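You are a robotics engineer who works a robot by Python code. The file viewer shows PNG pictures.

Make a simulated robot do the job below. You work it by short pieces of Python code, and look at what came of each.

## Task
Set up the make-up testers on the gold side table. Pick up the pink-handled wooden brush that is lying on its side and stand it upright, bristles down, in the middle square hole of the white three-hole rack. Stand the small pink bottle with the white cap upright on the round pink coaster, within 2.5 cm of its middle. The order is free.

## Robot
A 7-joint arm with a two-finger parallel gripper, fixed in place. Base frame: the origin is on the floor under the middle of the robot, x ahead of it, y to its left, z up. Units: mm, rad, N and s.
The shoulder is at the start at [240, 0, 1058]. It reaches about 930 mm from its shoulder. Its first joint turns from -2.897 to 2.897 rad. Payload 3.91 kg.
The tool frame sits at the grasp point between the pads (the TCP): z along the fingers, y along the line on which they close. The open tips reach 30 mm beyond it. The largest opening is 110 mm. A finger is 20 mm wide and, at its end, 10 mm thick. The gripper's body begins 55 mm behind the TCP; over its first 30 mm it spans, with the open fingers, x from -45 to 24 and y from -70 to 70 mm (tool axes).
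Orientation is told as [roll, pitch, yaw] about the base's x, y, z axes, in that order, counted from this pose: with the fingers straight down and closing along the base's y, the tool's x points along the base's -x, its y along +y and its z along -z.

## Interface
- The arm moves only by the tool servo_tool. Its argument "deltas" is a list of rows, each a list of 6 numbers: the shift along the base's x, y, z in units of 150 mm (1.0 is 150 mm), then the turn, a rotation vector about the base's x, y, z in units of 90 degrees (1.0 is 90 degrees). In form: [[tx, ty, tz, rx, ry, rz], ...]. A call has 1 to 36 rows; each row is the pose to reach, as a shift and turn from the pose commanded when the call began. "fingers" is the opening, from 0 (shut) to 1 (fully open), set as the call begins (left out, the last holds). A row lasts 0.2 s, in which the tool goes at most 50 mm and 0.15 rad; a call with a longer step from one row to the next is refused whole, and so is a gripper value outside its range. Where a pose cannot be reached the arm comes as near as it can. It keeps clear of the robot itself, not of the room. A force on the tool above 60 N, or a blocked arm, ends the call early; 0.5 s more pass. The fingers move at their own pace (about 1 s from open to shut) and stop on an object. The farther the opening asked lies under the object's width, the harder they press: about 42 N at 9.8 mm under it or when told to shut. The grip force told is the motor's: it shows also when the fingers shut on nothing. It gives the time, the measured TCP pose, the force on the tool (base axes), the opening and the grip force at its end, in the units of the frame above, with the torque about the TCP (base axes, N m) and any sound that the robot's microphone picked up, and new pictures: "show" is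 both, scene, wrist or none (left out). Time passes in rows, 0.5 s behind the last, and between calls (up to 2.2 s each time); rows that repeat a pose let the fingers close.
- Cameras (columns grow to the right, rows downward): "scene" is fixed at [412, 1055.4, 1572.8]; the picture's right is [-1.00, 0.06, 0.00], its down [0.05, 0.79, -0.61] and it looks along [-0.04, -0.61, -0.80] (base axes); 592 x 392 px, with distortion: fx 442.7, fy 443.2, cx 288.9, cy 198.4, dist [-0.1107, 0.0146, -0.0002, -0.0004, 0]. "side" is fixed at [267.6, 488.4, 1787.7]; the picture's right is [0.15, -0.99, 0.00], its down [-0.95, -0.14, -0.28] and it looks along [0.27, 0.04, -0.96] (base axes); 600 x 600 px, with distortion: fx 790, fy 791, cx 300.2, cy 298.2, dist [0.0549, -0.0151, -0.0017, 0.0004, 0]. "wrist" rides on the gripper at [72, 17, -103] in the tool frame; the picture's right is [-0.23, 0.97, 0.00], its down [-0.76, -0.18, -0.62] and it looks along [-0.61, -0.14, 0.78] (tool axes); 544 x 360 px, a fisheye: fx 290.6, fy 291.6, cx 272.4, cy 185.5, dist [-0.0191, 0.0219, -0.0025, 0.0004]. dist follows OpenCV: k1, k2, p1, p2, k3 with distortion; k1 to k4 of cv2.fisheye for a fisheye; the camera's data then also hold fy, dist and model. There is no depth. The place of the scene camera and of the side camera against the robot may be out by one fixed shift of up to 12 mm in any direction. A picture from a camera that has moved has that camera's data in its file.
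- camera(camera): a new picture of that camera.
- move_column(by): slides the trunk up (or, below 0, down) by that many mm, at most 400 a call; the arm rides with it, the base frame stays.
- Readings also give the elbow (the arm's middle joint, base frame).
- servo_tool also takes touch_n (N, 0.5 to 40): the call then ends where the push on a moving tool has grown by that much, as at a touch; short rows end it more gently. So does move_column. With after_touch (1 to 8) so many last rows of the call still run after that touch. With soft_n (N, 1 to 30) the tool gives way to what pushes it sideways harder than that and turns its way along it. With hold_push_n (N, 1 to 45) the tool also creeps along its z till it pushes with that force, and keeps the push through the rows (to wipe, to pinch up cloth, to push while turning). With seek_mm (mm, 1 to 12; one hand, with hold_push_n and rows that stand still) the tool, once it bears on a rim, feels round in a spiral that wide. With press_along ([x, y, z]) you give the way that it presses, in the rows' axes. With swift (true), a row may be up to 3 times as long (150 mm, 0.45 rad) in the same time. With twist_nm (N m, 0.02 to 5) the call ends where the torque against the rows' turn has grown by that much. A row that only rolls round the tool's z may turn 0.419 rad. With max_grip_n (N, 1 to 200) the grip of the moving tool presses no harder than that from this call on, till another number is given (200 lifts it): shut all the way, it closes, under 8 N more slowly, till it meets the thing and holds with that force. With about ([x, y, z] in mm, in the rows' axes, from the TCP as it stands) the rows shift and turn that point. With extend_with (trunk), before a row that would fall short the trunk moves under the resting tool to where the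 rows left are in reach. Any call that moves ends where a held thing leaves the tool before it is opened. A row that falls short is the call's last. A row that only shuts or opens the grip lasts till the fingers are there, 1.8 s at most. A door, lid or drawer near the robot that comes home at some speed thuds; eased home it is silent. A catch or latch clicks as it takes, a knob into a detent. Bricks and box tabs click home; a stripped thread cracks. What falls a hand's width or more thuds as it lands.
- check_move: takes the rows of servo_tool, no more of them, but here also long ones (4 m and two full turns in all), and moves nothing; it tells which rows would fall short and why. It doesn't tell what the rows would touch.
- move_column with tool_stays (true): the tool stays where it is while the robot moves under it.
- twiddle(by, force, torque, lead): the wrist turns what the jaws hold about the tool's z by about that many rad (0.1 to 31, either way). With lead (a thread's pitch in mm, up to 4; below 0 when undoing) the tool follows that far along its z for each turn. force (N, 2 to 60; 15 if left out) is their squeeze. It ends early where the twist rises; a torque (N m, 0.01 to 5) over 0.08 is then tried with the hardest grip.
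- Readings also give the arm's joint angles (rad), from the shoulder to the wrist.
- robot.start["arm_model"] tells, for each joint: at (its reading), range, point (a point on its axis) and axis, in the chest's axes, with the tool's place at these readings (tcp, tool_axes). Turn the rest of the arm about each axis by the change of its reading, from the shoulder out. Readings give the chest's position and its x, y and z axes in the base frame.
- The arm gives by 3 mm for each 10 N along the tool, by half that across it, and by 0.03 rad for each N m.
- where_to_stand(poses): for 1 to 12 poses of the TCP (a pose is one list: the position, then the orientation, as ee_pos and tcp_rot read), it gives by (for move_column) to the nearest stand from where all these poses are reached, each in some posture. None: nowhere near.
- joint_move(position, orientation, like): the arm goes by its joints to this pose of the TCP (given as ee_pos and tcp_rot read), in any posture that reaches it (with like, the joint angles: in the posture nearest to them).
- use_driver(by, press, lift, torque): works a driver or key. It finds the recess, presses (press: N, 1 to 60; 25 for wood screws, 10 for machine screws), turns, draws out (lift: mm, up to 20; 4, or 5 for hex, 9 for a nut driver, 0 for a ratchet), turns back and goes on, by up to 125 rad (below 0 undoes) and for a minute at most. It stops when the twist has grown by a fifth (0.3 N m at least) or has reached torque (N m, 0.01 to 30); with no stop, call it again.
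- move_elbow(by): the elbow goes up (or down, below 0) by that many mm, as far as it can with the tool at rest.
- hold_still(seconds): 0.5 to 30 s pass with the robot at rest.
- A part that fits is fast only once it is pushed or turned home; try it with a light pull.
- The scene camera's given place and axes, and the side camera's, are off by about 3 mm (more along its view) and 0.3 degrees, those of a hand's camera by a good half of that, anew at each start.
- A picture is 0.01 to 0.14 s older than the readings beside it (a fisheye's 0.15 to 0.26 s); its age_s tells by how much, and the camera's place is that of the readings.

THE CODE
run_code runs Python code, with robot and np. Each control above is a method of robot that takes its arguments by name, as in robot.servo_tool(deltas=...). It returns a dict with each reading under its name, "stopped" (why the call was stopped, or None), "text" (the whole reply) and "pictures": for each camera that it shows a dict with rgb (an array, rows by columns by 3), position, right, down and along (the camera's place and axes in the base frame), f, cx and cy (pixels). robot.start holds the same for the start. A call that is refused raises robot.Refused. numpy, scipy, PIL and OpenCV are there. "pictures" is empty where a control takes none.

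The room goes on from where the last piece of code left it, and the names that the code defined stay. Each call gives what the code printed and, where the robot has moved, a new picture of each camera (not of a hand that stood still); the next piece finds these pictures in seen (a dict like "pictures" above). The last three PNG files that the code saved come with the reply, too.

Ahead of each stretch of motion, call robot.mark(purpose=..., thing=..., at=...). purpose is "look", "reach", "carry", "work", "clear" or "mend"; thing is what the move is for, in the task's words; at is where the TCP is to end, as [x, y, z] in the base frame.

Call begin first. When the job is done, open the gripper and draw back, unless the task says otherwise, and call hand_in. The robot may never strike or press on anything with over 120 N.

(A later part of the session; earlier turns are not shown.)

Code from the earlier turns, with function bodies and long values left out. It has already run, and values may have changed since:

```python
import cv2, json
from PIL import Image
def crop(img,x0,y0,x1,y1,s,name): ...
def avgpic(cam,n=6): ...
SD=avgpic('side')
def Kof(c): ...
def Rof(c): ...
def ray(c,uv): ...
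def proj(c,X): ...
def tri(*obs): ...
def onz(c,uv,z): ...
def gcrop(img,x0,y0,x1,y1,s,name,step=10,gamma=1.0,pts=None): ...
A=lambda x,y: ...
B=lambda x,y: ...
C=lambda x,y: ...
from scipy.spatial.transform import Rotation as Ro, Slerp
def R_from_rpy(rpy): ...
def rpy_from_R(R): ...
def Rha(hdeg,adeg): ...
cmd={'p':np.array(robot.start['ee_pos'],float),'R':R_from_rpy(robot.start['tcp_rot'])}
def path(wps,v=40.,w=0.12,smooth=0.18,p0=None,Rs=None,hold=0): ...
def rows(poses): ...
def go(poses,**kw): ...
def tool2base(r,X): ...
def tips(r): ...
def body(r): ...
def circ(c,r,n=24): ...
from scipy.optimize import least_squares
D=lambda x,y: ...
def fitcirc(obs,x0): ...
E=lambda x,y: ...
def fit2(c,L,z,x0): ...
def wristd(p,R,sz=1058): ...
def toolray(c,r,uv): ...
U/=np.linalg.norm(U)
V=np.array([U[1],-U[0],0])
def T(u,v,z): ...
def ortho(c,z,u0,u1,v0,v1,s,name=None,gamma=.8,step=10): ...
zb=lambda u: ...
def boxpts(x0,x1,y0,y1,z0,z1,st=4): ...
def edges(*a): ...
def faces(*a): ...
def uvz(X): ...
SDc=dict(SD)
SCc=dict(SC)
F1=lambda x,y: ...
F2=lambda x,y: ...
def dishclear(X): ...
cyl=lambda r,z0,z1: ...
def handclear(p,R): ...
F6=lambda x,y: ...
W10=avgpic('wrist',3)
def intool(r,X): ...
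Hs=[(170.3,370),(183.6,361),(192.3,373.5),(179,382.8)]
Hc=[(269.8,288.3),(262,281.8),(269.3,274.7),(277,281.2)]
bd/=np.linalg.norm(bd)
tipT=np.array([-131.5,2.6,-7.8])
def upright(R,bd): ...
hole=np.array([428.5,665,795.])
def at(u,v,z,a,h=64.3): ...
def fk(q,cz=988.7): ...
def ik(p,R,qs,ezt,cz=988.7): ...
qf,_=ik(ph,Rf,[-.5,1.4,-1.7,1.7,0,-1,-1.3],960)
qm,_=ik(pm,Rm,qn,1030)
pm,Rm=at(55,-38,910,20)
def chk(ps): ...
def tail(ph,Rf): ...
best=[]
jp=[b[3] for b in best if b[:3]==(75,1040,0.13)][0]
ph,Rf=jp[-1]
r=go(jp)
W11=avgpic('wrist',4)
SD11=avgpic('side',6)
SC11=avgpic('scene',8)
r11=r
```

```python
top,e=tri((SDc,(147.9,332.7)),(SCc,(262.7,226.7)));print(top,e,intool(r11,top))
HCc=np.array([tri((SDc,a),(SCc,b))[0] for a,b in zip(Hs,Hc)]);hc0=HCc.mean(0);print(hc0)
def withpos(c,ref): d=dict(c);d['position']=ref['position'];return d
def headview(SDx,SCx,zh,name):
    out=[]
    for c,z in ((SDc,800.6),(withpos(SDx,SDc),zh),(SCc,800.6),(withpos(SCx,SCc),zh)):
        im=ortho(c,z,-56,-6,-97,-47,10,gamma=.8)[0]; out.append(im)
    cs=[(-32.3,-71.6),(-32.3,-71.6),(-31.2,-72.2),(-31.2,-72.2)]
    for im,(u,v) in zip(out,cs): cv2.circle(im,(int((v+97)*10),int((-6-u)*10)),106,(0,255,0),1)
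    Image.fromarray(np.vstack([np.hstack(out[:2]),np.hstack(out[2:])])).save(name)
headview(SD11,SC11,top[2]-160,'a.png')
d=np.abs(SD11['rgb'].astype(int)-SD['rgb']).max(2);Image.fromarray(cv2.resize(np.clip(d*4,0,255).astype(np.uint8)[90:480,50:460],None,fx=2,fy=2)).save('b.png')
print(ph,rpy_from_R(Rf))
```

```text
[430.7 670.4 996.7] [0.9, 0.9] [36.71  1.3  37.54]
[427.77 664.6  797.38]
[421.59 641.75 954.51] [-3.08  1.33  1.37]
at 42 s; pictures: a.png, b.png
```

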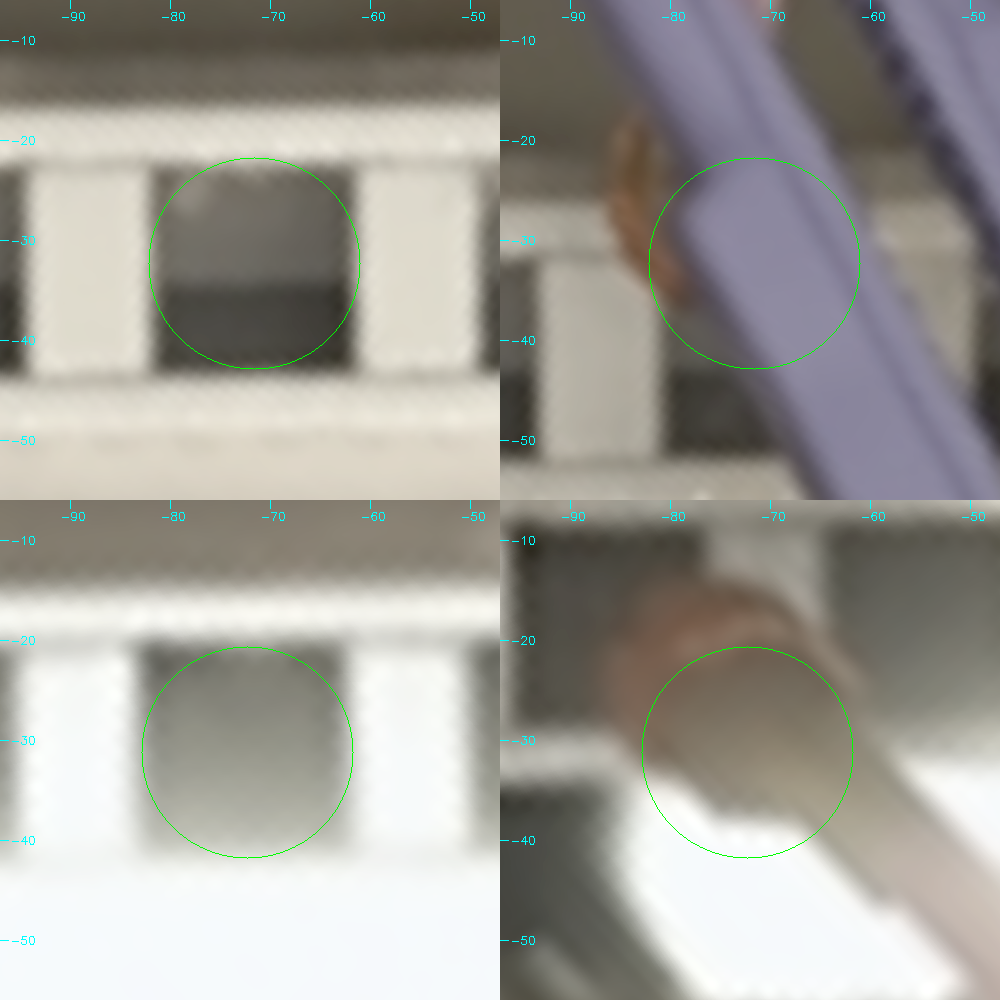

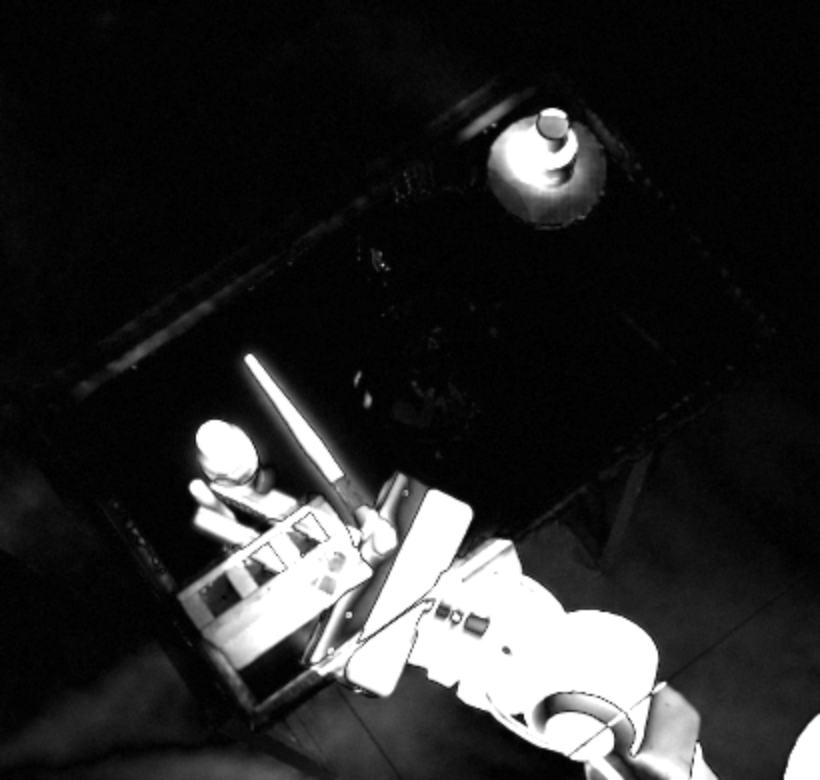

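```python
qn=np.array(r11['joint angles']);pa,Ra,_=fk(qn)
def ikn(p,R,qs):
    return least_squares(lambda q:(lambda a,b,J:np.r_[a-p,300*Ro.from_matrix(b@R.T).as_rotvec(),3*(q-qs)])(*fk(q)),qs).x
print(ikn(pa-[0,0,80],Ra,qn),ikn(pa,Ro.from_rotvec([0,0,.1]).as_matrix()@Ra,qn))
p1=cmd['p']+[-1.8,-5.8,-19]
r=go(path([(p1,cmd['R'])],v=8))
SD12=avgpic('side',6);SC12=avgpic('scene',8);r12=r
def headview(SDx,SCx,zh,name):
    out=[]
    for c,z in ((withpos(SDx,SDc),797.4),(withpos(SDx,SDc),zh),(withpos(SCx,SCc),797.4),(withpos(SCx,SCc),zh)):
        im=ortho(c,z,-56,-6,-97,-47,10,gamma=.8)[0]; out.append(im)
    cs=[uvz(np.mean([onz(c,p,797.4) for p in L],0))[0,:2] for c,L in ((SDc,Hs),(SDc,Hs),(SCc,Hc),(SCc,Hc))]
    for im,(u,v) in zip(out,cs): cv2.circle(im,(int((v+97)*10),int((-6-u)*10)),106,(0,255,0),1)
    Image.fromarray(np.vstack([np.hstack(out[:2]),np.hstack(out[2:])])).save(name)
headview(SD12,SC12,836.7+r['ee_pos'][2]-952.1,'a.png')
tp=top+np.array(r['ee_pos'])-r11['ee_pos']
gcrop(SD12['rgb'],130,320,210,400,10,'b.png',10,0.8,pts=proj(SDc,[tp,[*hc0[:2],tp[2]]]))
gcrop(SC12['rgb'],240,215,300,300,10,'c.png',10,0.9,pts=proj(SCc,[tp,[*hc0[:2],tp[2]]]))
```

```text
[-1.83  0.39  0.66  1.82 -2.73  0.38 -0.58] [-1.77  0.53  0.65  1.89 -2.68  0.64 -0.63]
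time_s: 43.7
ee_pos: [418.6, 637.6, 935.0]
tcp_rot: [-3.081, 1.328, 1.367]
wrist_force: [-0.8, 0.2, 0.0]
ft_torque: [0.0, -0.01, -0.01]
grip_width: 8.9
finger_force: 23.4
joint angles: [-1.864, 0.494, 0.703, 1.904, -2.845, 0.534, -0.527]
elbow: [206.6, 192.1, 684.0]
joints allow a turn about the tool's z of: [0.524, -2.443]
trunk travel left (down, up): [-504.0, 179.0]
chest position: [140.0, 0.6, 988.8]
chest axes: [[1.0, 0.0, 0.0], [0.0, 1.0, 0.0], [0.0, 0.0, 1.0]]
at 44 s; pictures: scene, wrist, side, a.png, b.png, c.png
```

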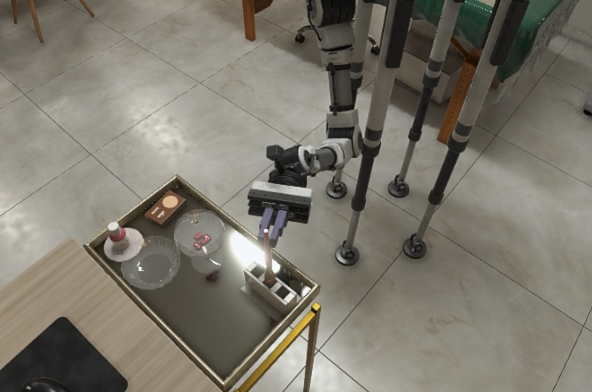

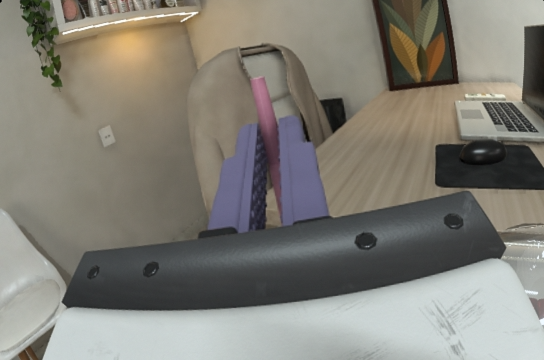

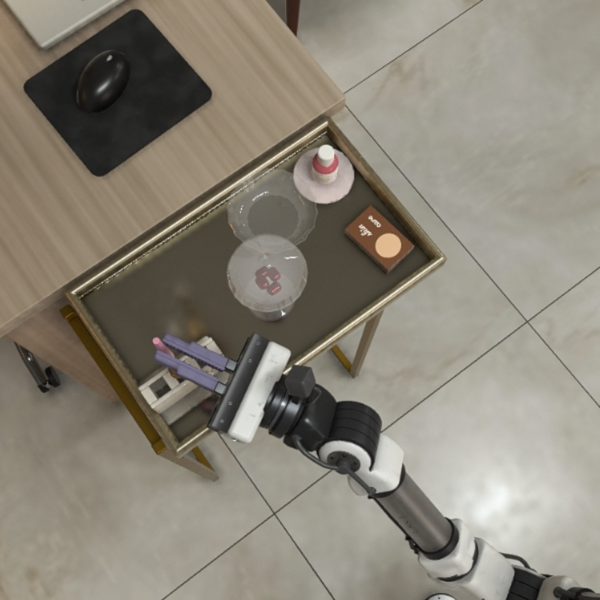

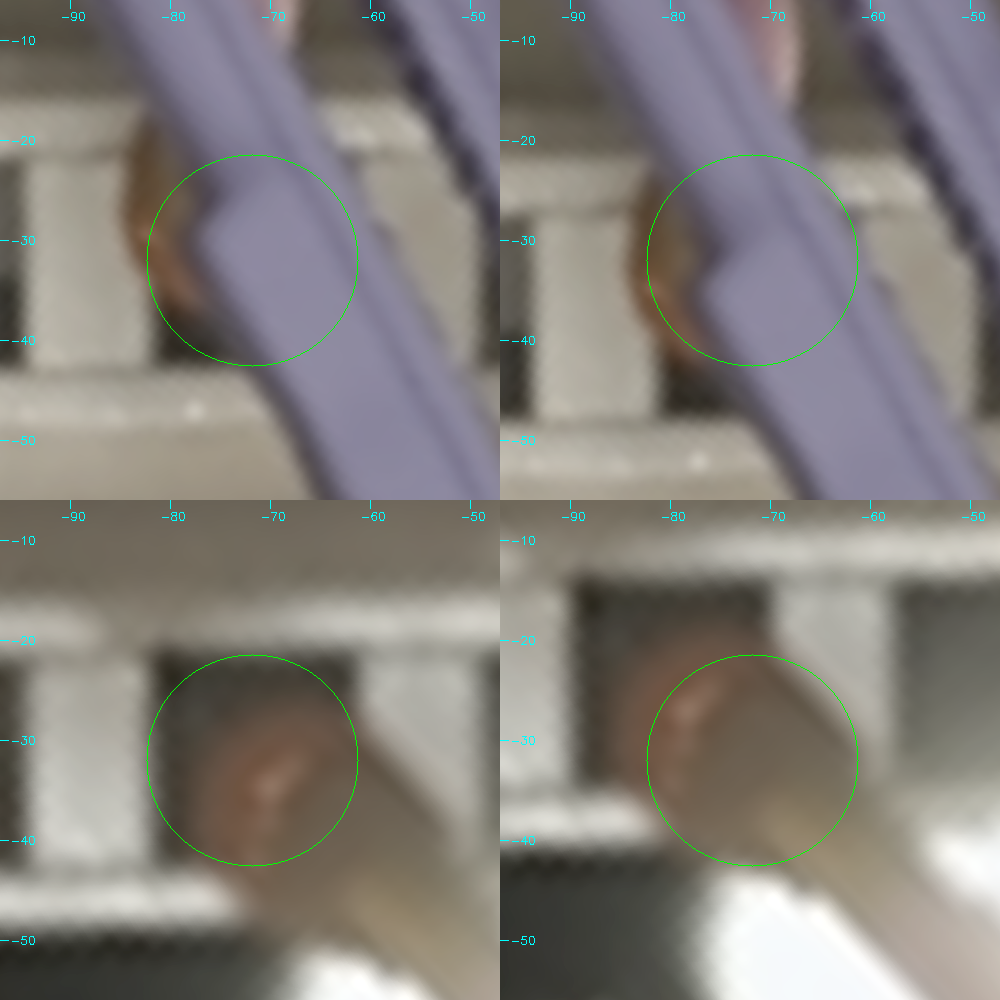

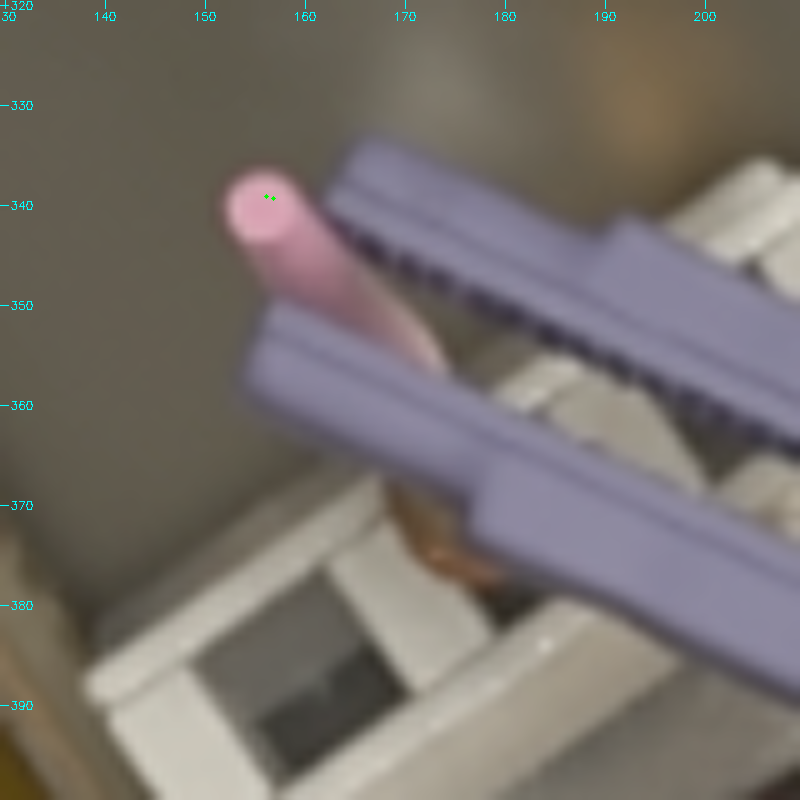

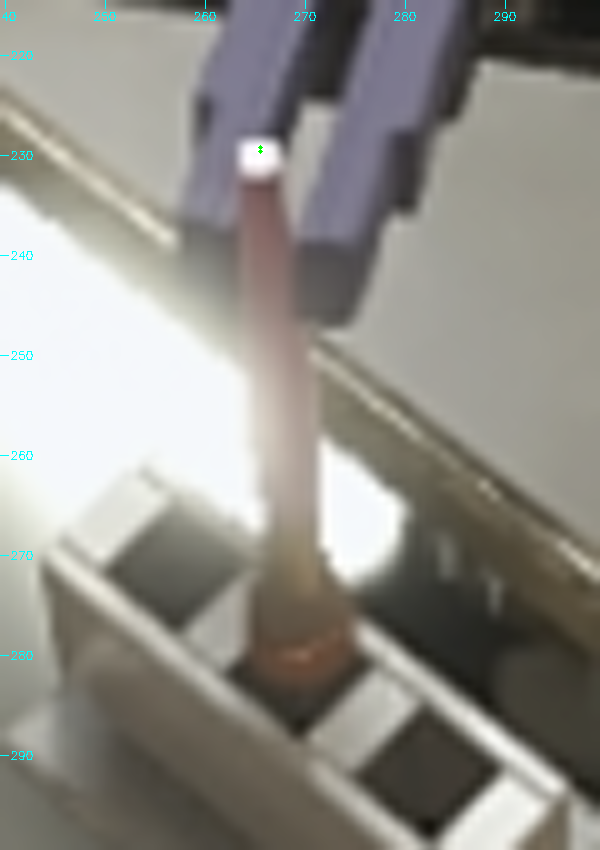

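```python
p0=cmd['p'].copy()
ps=[(p0+(1.7*V-0.2*U)*min(1,d/7)-[0,0,d],cmd['R']) for d in [3,7,11,14,17,20,23,26,30,35,40,45,50,55,58,61,63,65,67,69,71,73]]
r=go(ps,touch_n=3)
SD13=avgpic('side',6);SC13=avgpic('scene',8);W13=avgpic('wrist',3);r13=r
gcrop(SD13['rgb'],130,320,250,430,8,'b.png',10,0.8,pts=Hs+[(138,388),(169,424),(235,375)])
gcrop(SC13['rgb'],230,215,310,315,10,'c.png',10,0.9,pts=Hc)
gcrop(np.hstack([W11['rgb'][50:240,200:340],W13['rgb'][50:240,200:340]]),0,0,280,190,4,'a.png',20,0.8)
```

```text
time_s: 48.0
ee_pos: [420.7, 636.3, 874.0]
tcp_rot: [-3.078, 1.326, 1.373]
wrist_force: [-1.3, 0.0, 1.3]
ft_torque: [0.01, 0.05, 0.01]
grip_width: 8.8
finger_force: 22.6
joint angles: [-1.841, 0.372, 0.668, 1.847, -2.74, 0.382, -0.559]
elbow: [218.8, 157.7, 661.0]
joints allow a turn about the tool's z of: [0.873, -2.618]
trunk travel left (down, up): [-504.0, 179.0]
chest position: [140.0, 0.6, 988.8]
chest axes: [[1.0, 0.0, 0.0], [0.0, 1.0, 0.0], [0.0, 0.0, 1.0]]
stopped in row 19: the force on the tool changed by as much as was asked; the commanded pose now lies on the row's line, as far along as the tool got
at 48 s; pictures: scene, wrist, side, b.png, c.png, a.png
```

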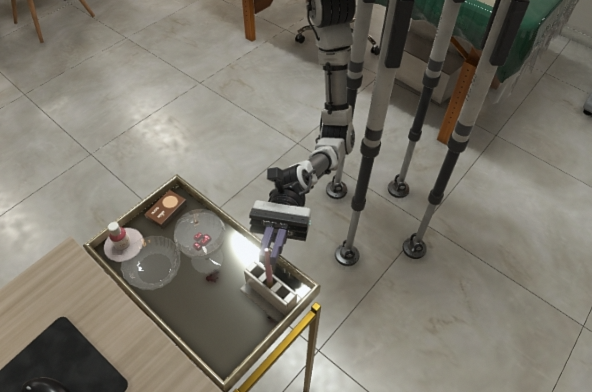

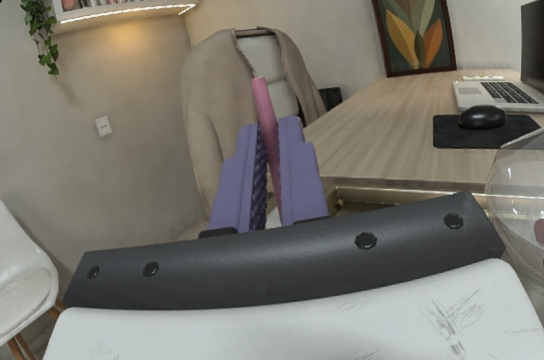

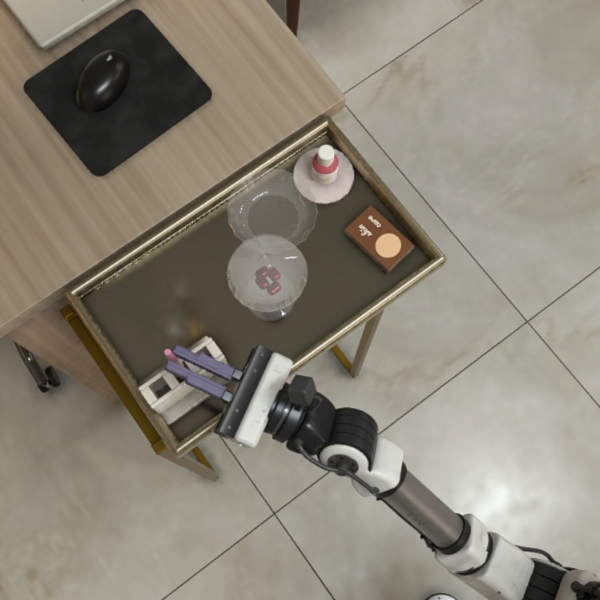

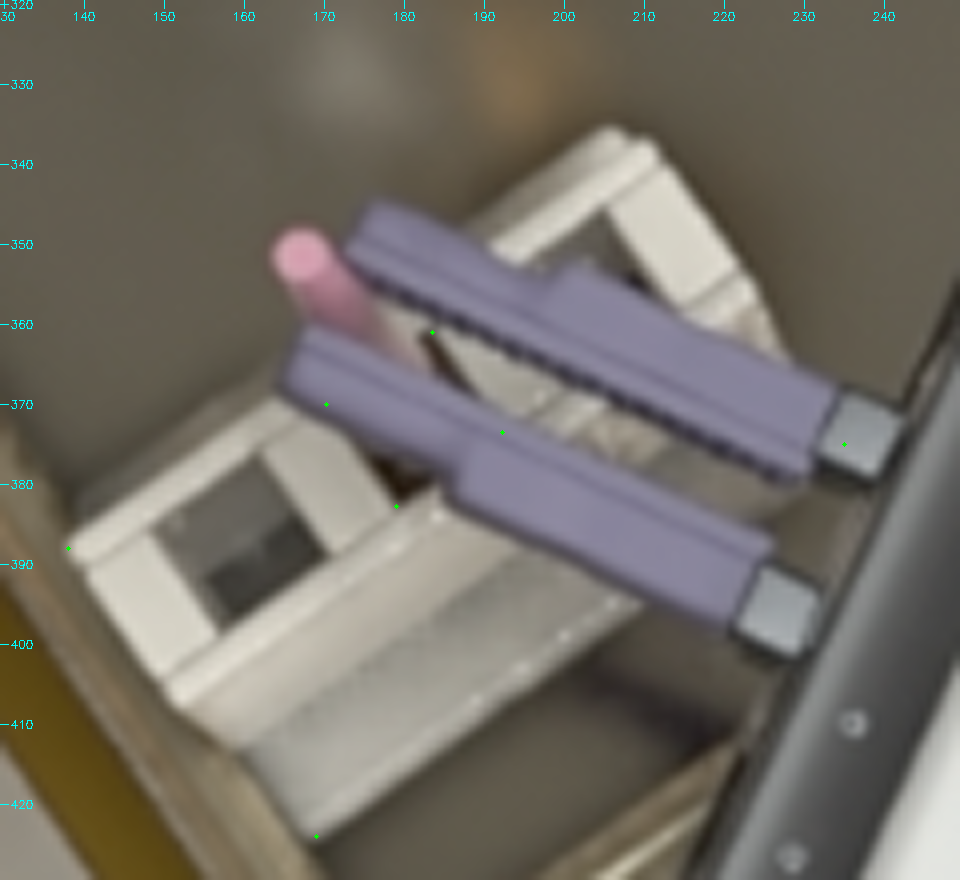

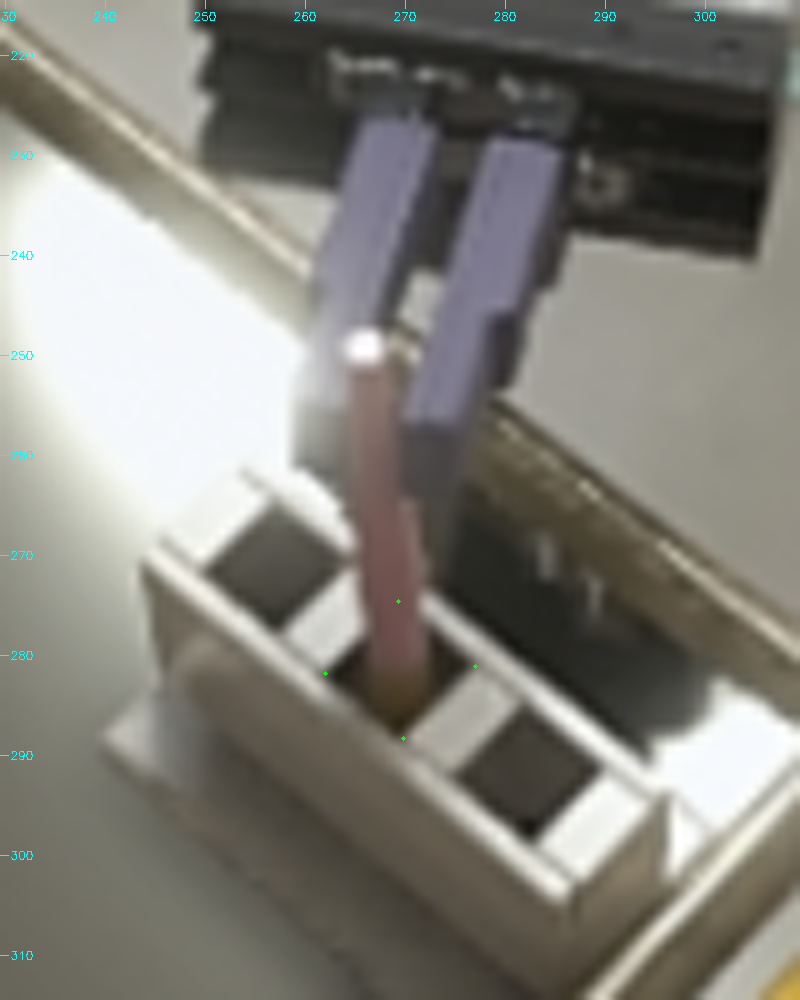

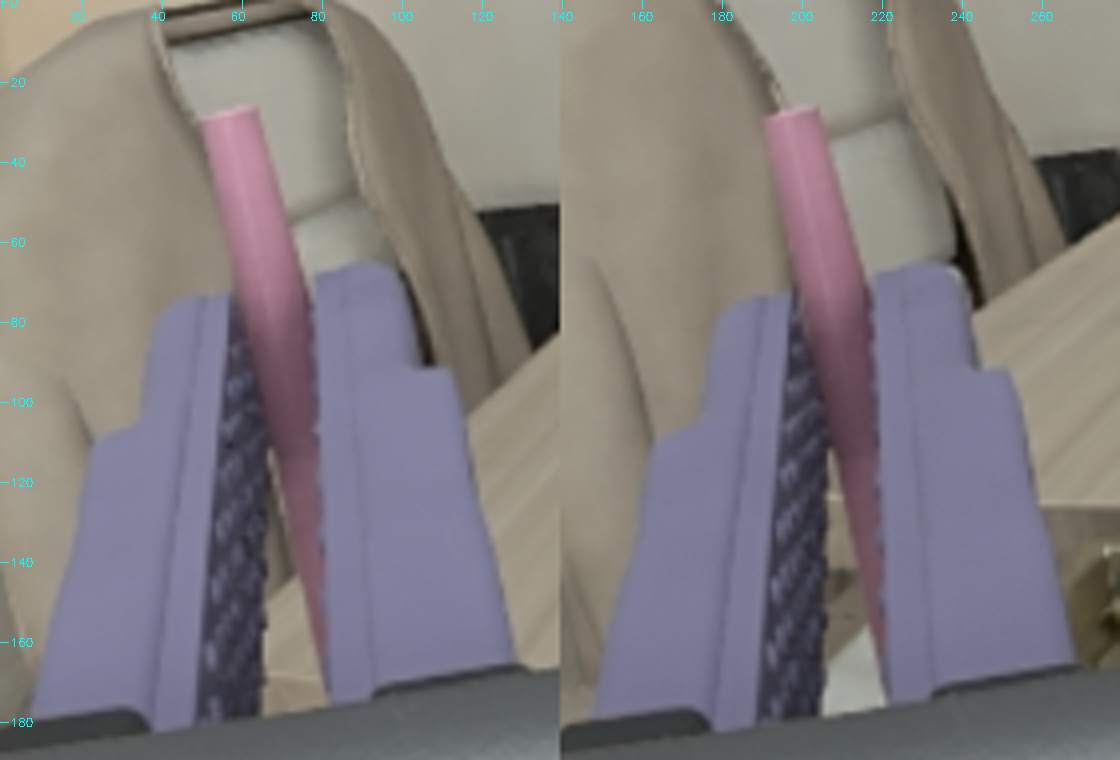

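```python
hz=np.r_[cmd['R'][:2,2],0];hz/=np.linalg.norm(hz)
pe=cmd['p']-hz*105+[0,0,15]
ps=path([(pe,cmd['R'])],v=22)
c=chk(ps);print(c,[min(handclear(*x).values()) for x in ps])
if c.startswith('every'):
    robot.mark(purpose='clear',thing='brush standing in the rack',at=pe.tolist())
    r=go([(cmd['p'],cmd['R'])],fingers=0.5)
    r=go(ps)
    SD14=avgpic('side',6);SC14=avgpic('scene',8);W14=avgpic('wrist',3);r14=r
    gcrop(SD14['rgb'],120,130,420,440,3,'b.png',20,0.8)
    gcrop(SC14['rgb'],80,170,330,340,4,'c.png',20,0.9)
    gcrop(W14['rgb'],130,40,544,280,2.5,'a.png',20,0.9)
```

```text
every row is in reach [50.1, 55.4, 66.0, 79.1, 94.2, 105.0, 110.6]
time_s: 49.0
ee_pos: [420.8, 636.2, 873.9]
tcp_rot: [-3.074, 1.325, 1.374]
wrist_force: [-0.3, -0.5, 0.6]
mean force: [-0.03, -0.05, 0.03]
ft_torque: [-0.02, -0.01, -0.01]
grip_width: 55.4
finger_force: 0.1
joint angles: [-1.841, 0.372, 0.668, 1.845, -2.738, 0.382, -0.559]
elbow: [218.8, 157.7, 661.0]
joints allow a turn about the tool's z of: [0.873, -2.618]
trunk travel left (down, up): [-504.0, 179.0]
chest position: [140.0, 0.6, 988.8]
chest axes: [[1.0, 0.0, 0.0], [0.0, 1.0, 0.0], [0.0, 0.0, 1.0]]
time_s: 50.7
ee_pos: [393.3, 536.3, 888.3]
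tcp_rot: [-3.076, 1.327, 1.371]
wrist_force: [-0.2, 0.4, 0.8]
ft_torque: [0.01, 0.01, -0.01]
grip_width: 55.4
finger_force: 0.0
joint angles: [-2.412, 0.185, 1.204, 2.204, -2.864, 0.49, -0.377]
elbow: [202.8, 76.5, 639.0]
joints allow a turn about the tool's z of: [0.524, -2.618]
trunk travel left (down, up): [-504.0, 179.0]
chest position: [140.0, 0.6, 988.9]
chest axes: [[1.0, 0.0, 0.0], [0.0, 1.0, 0.0], [0.0, 0.0, 1.0]]
at 51 s; pictures: scene, wrist, side, b.png, c.png, a.png
```

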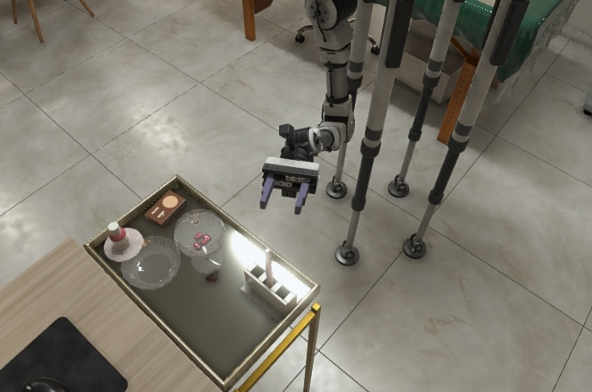

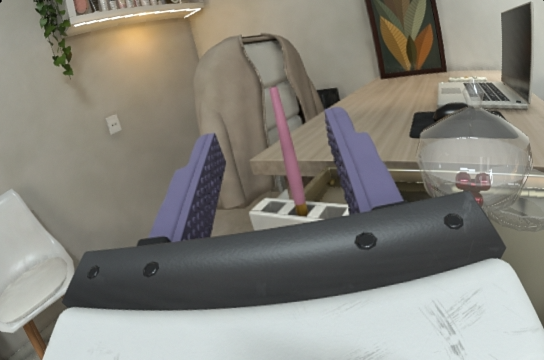

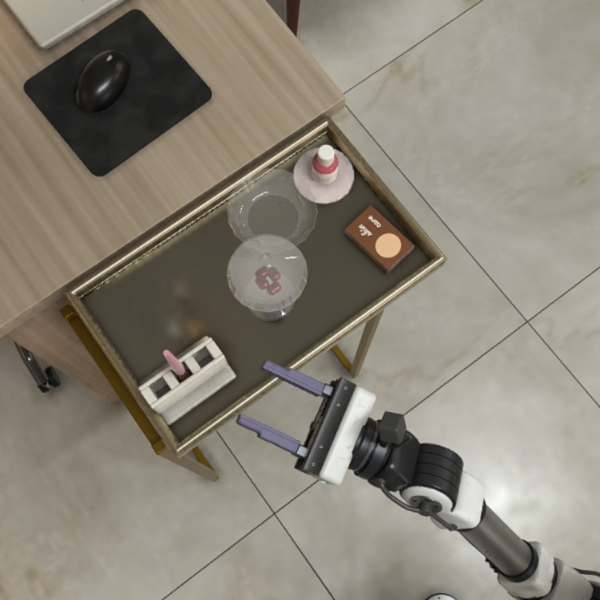

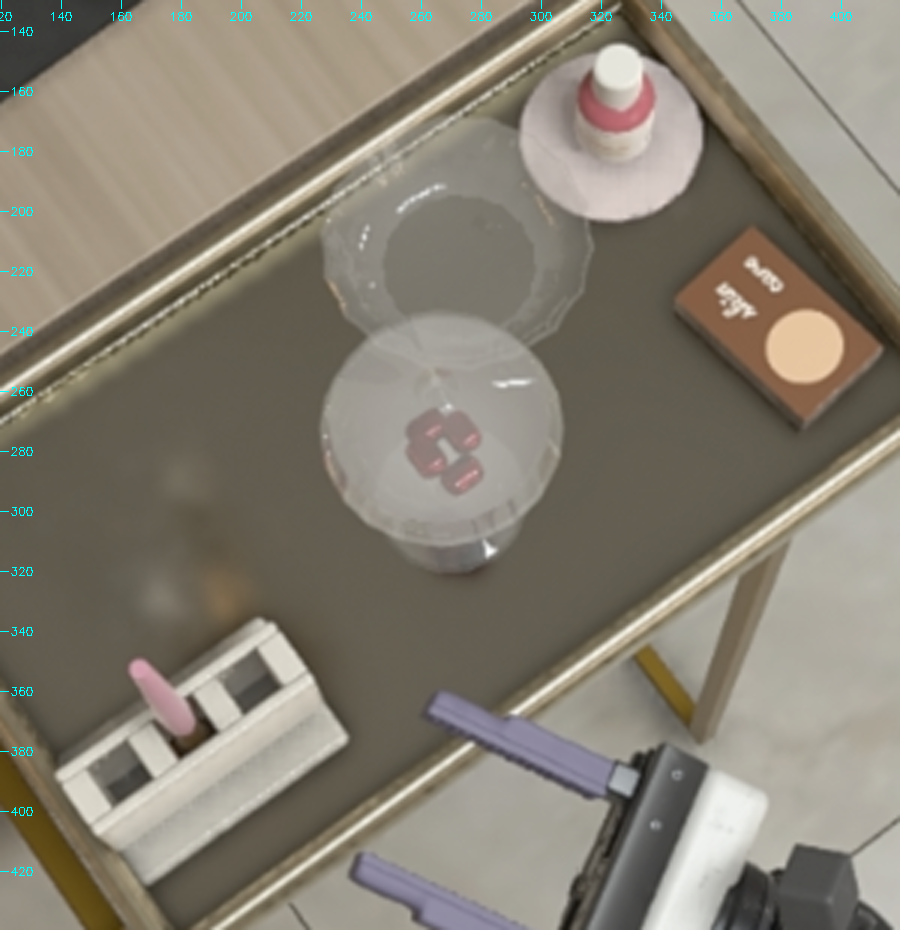

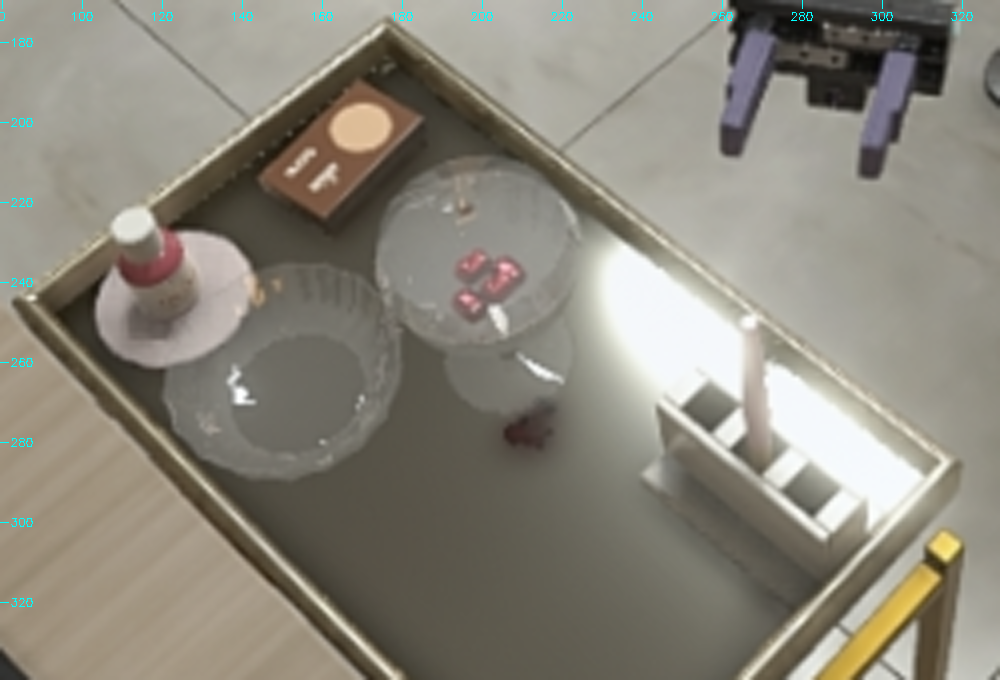

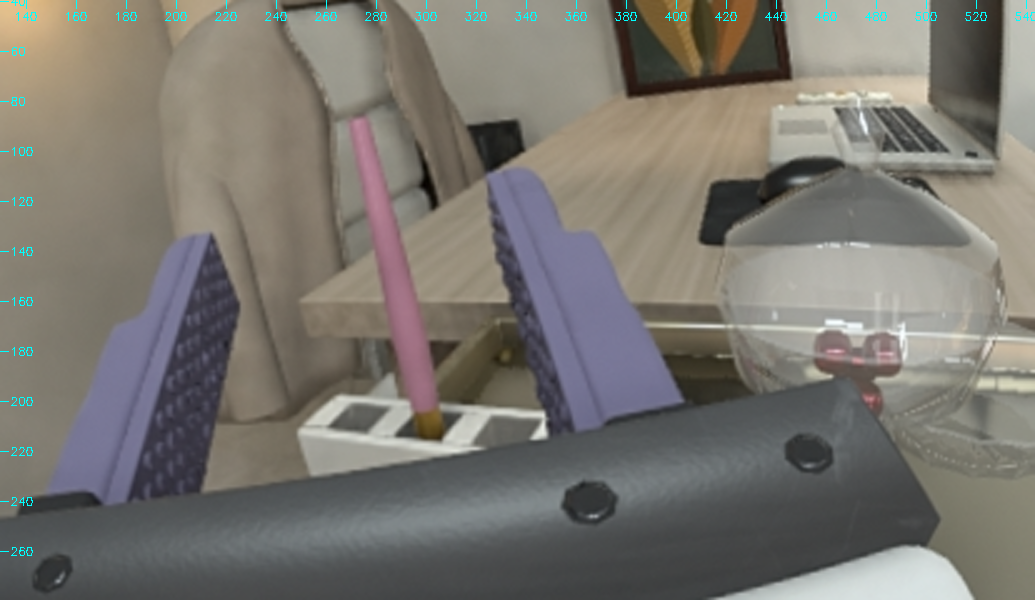

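```python
cap,e=tri((SD14,(325.5,151.8)),(SC14,(112.5,226)));print('cap',cap,'off coaster middle',np.linalg.norm(cap[:2]-[751.7,526]).round(1))
t,e=tri((SDc,(165.7,352)),(SCc,(266.7,250)));print('brush top',t,'lean deg',np.degrees(np.arctan2(np.linalg.norm(t[:2]-hc0[:2]),171)).round(1),'depth',hc0[2]-(t[2]-172))
d=np.abs(SD14['rgb'].astype(int)-SD['rgb']).max(2);Image.fromarray(cv2.resize(np.clip(d*4,0,255).astype(np.uint8)[0:480,0:460],None,fx=2,fy=2)).save('b.png')
```

```text
cap [752.5 525.7 812. ] off coaster middle 0.9
brush top [428.1 664.8 916.5] lean deg 0.1 depth 52.875
at 51 s; pictures: b.png
```

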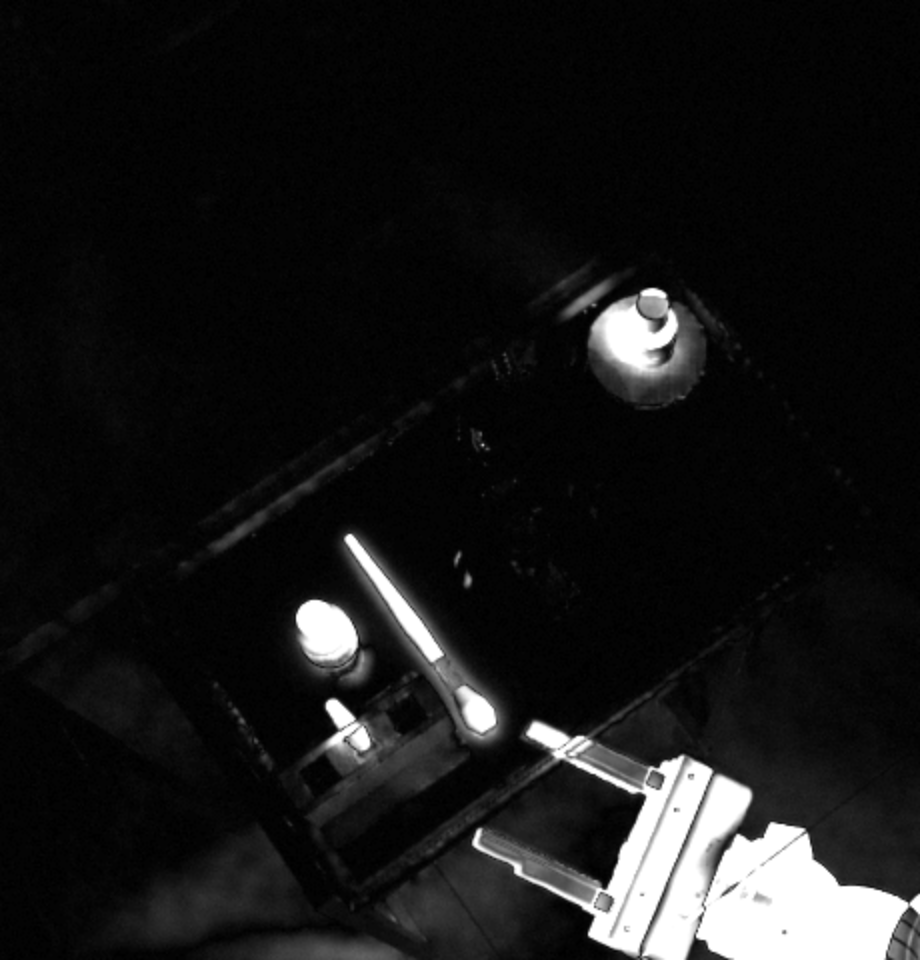

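Request:
hand_in()

```text
Handed in.
```

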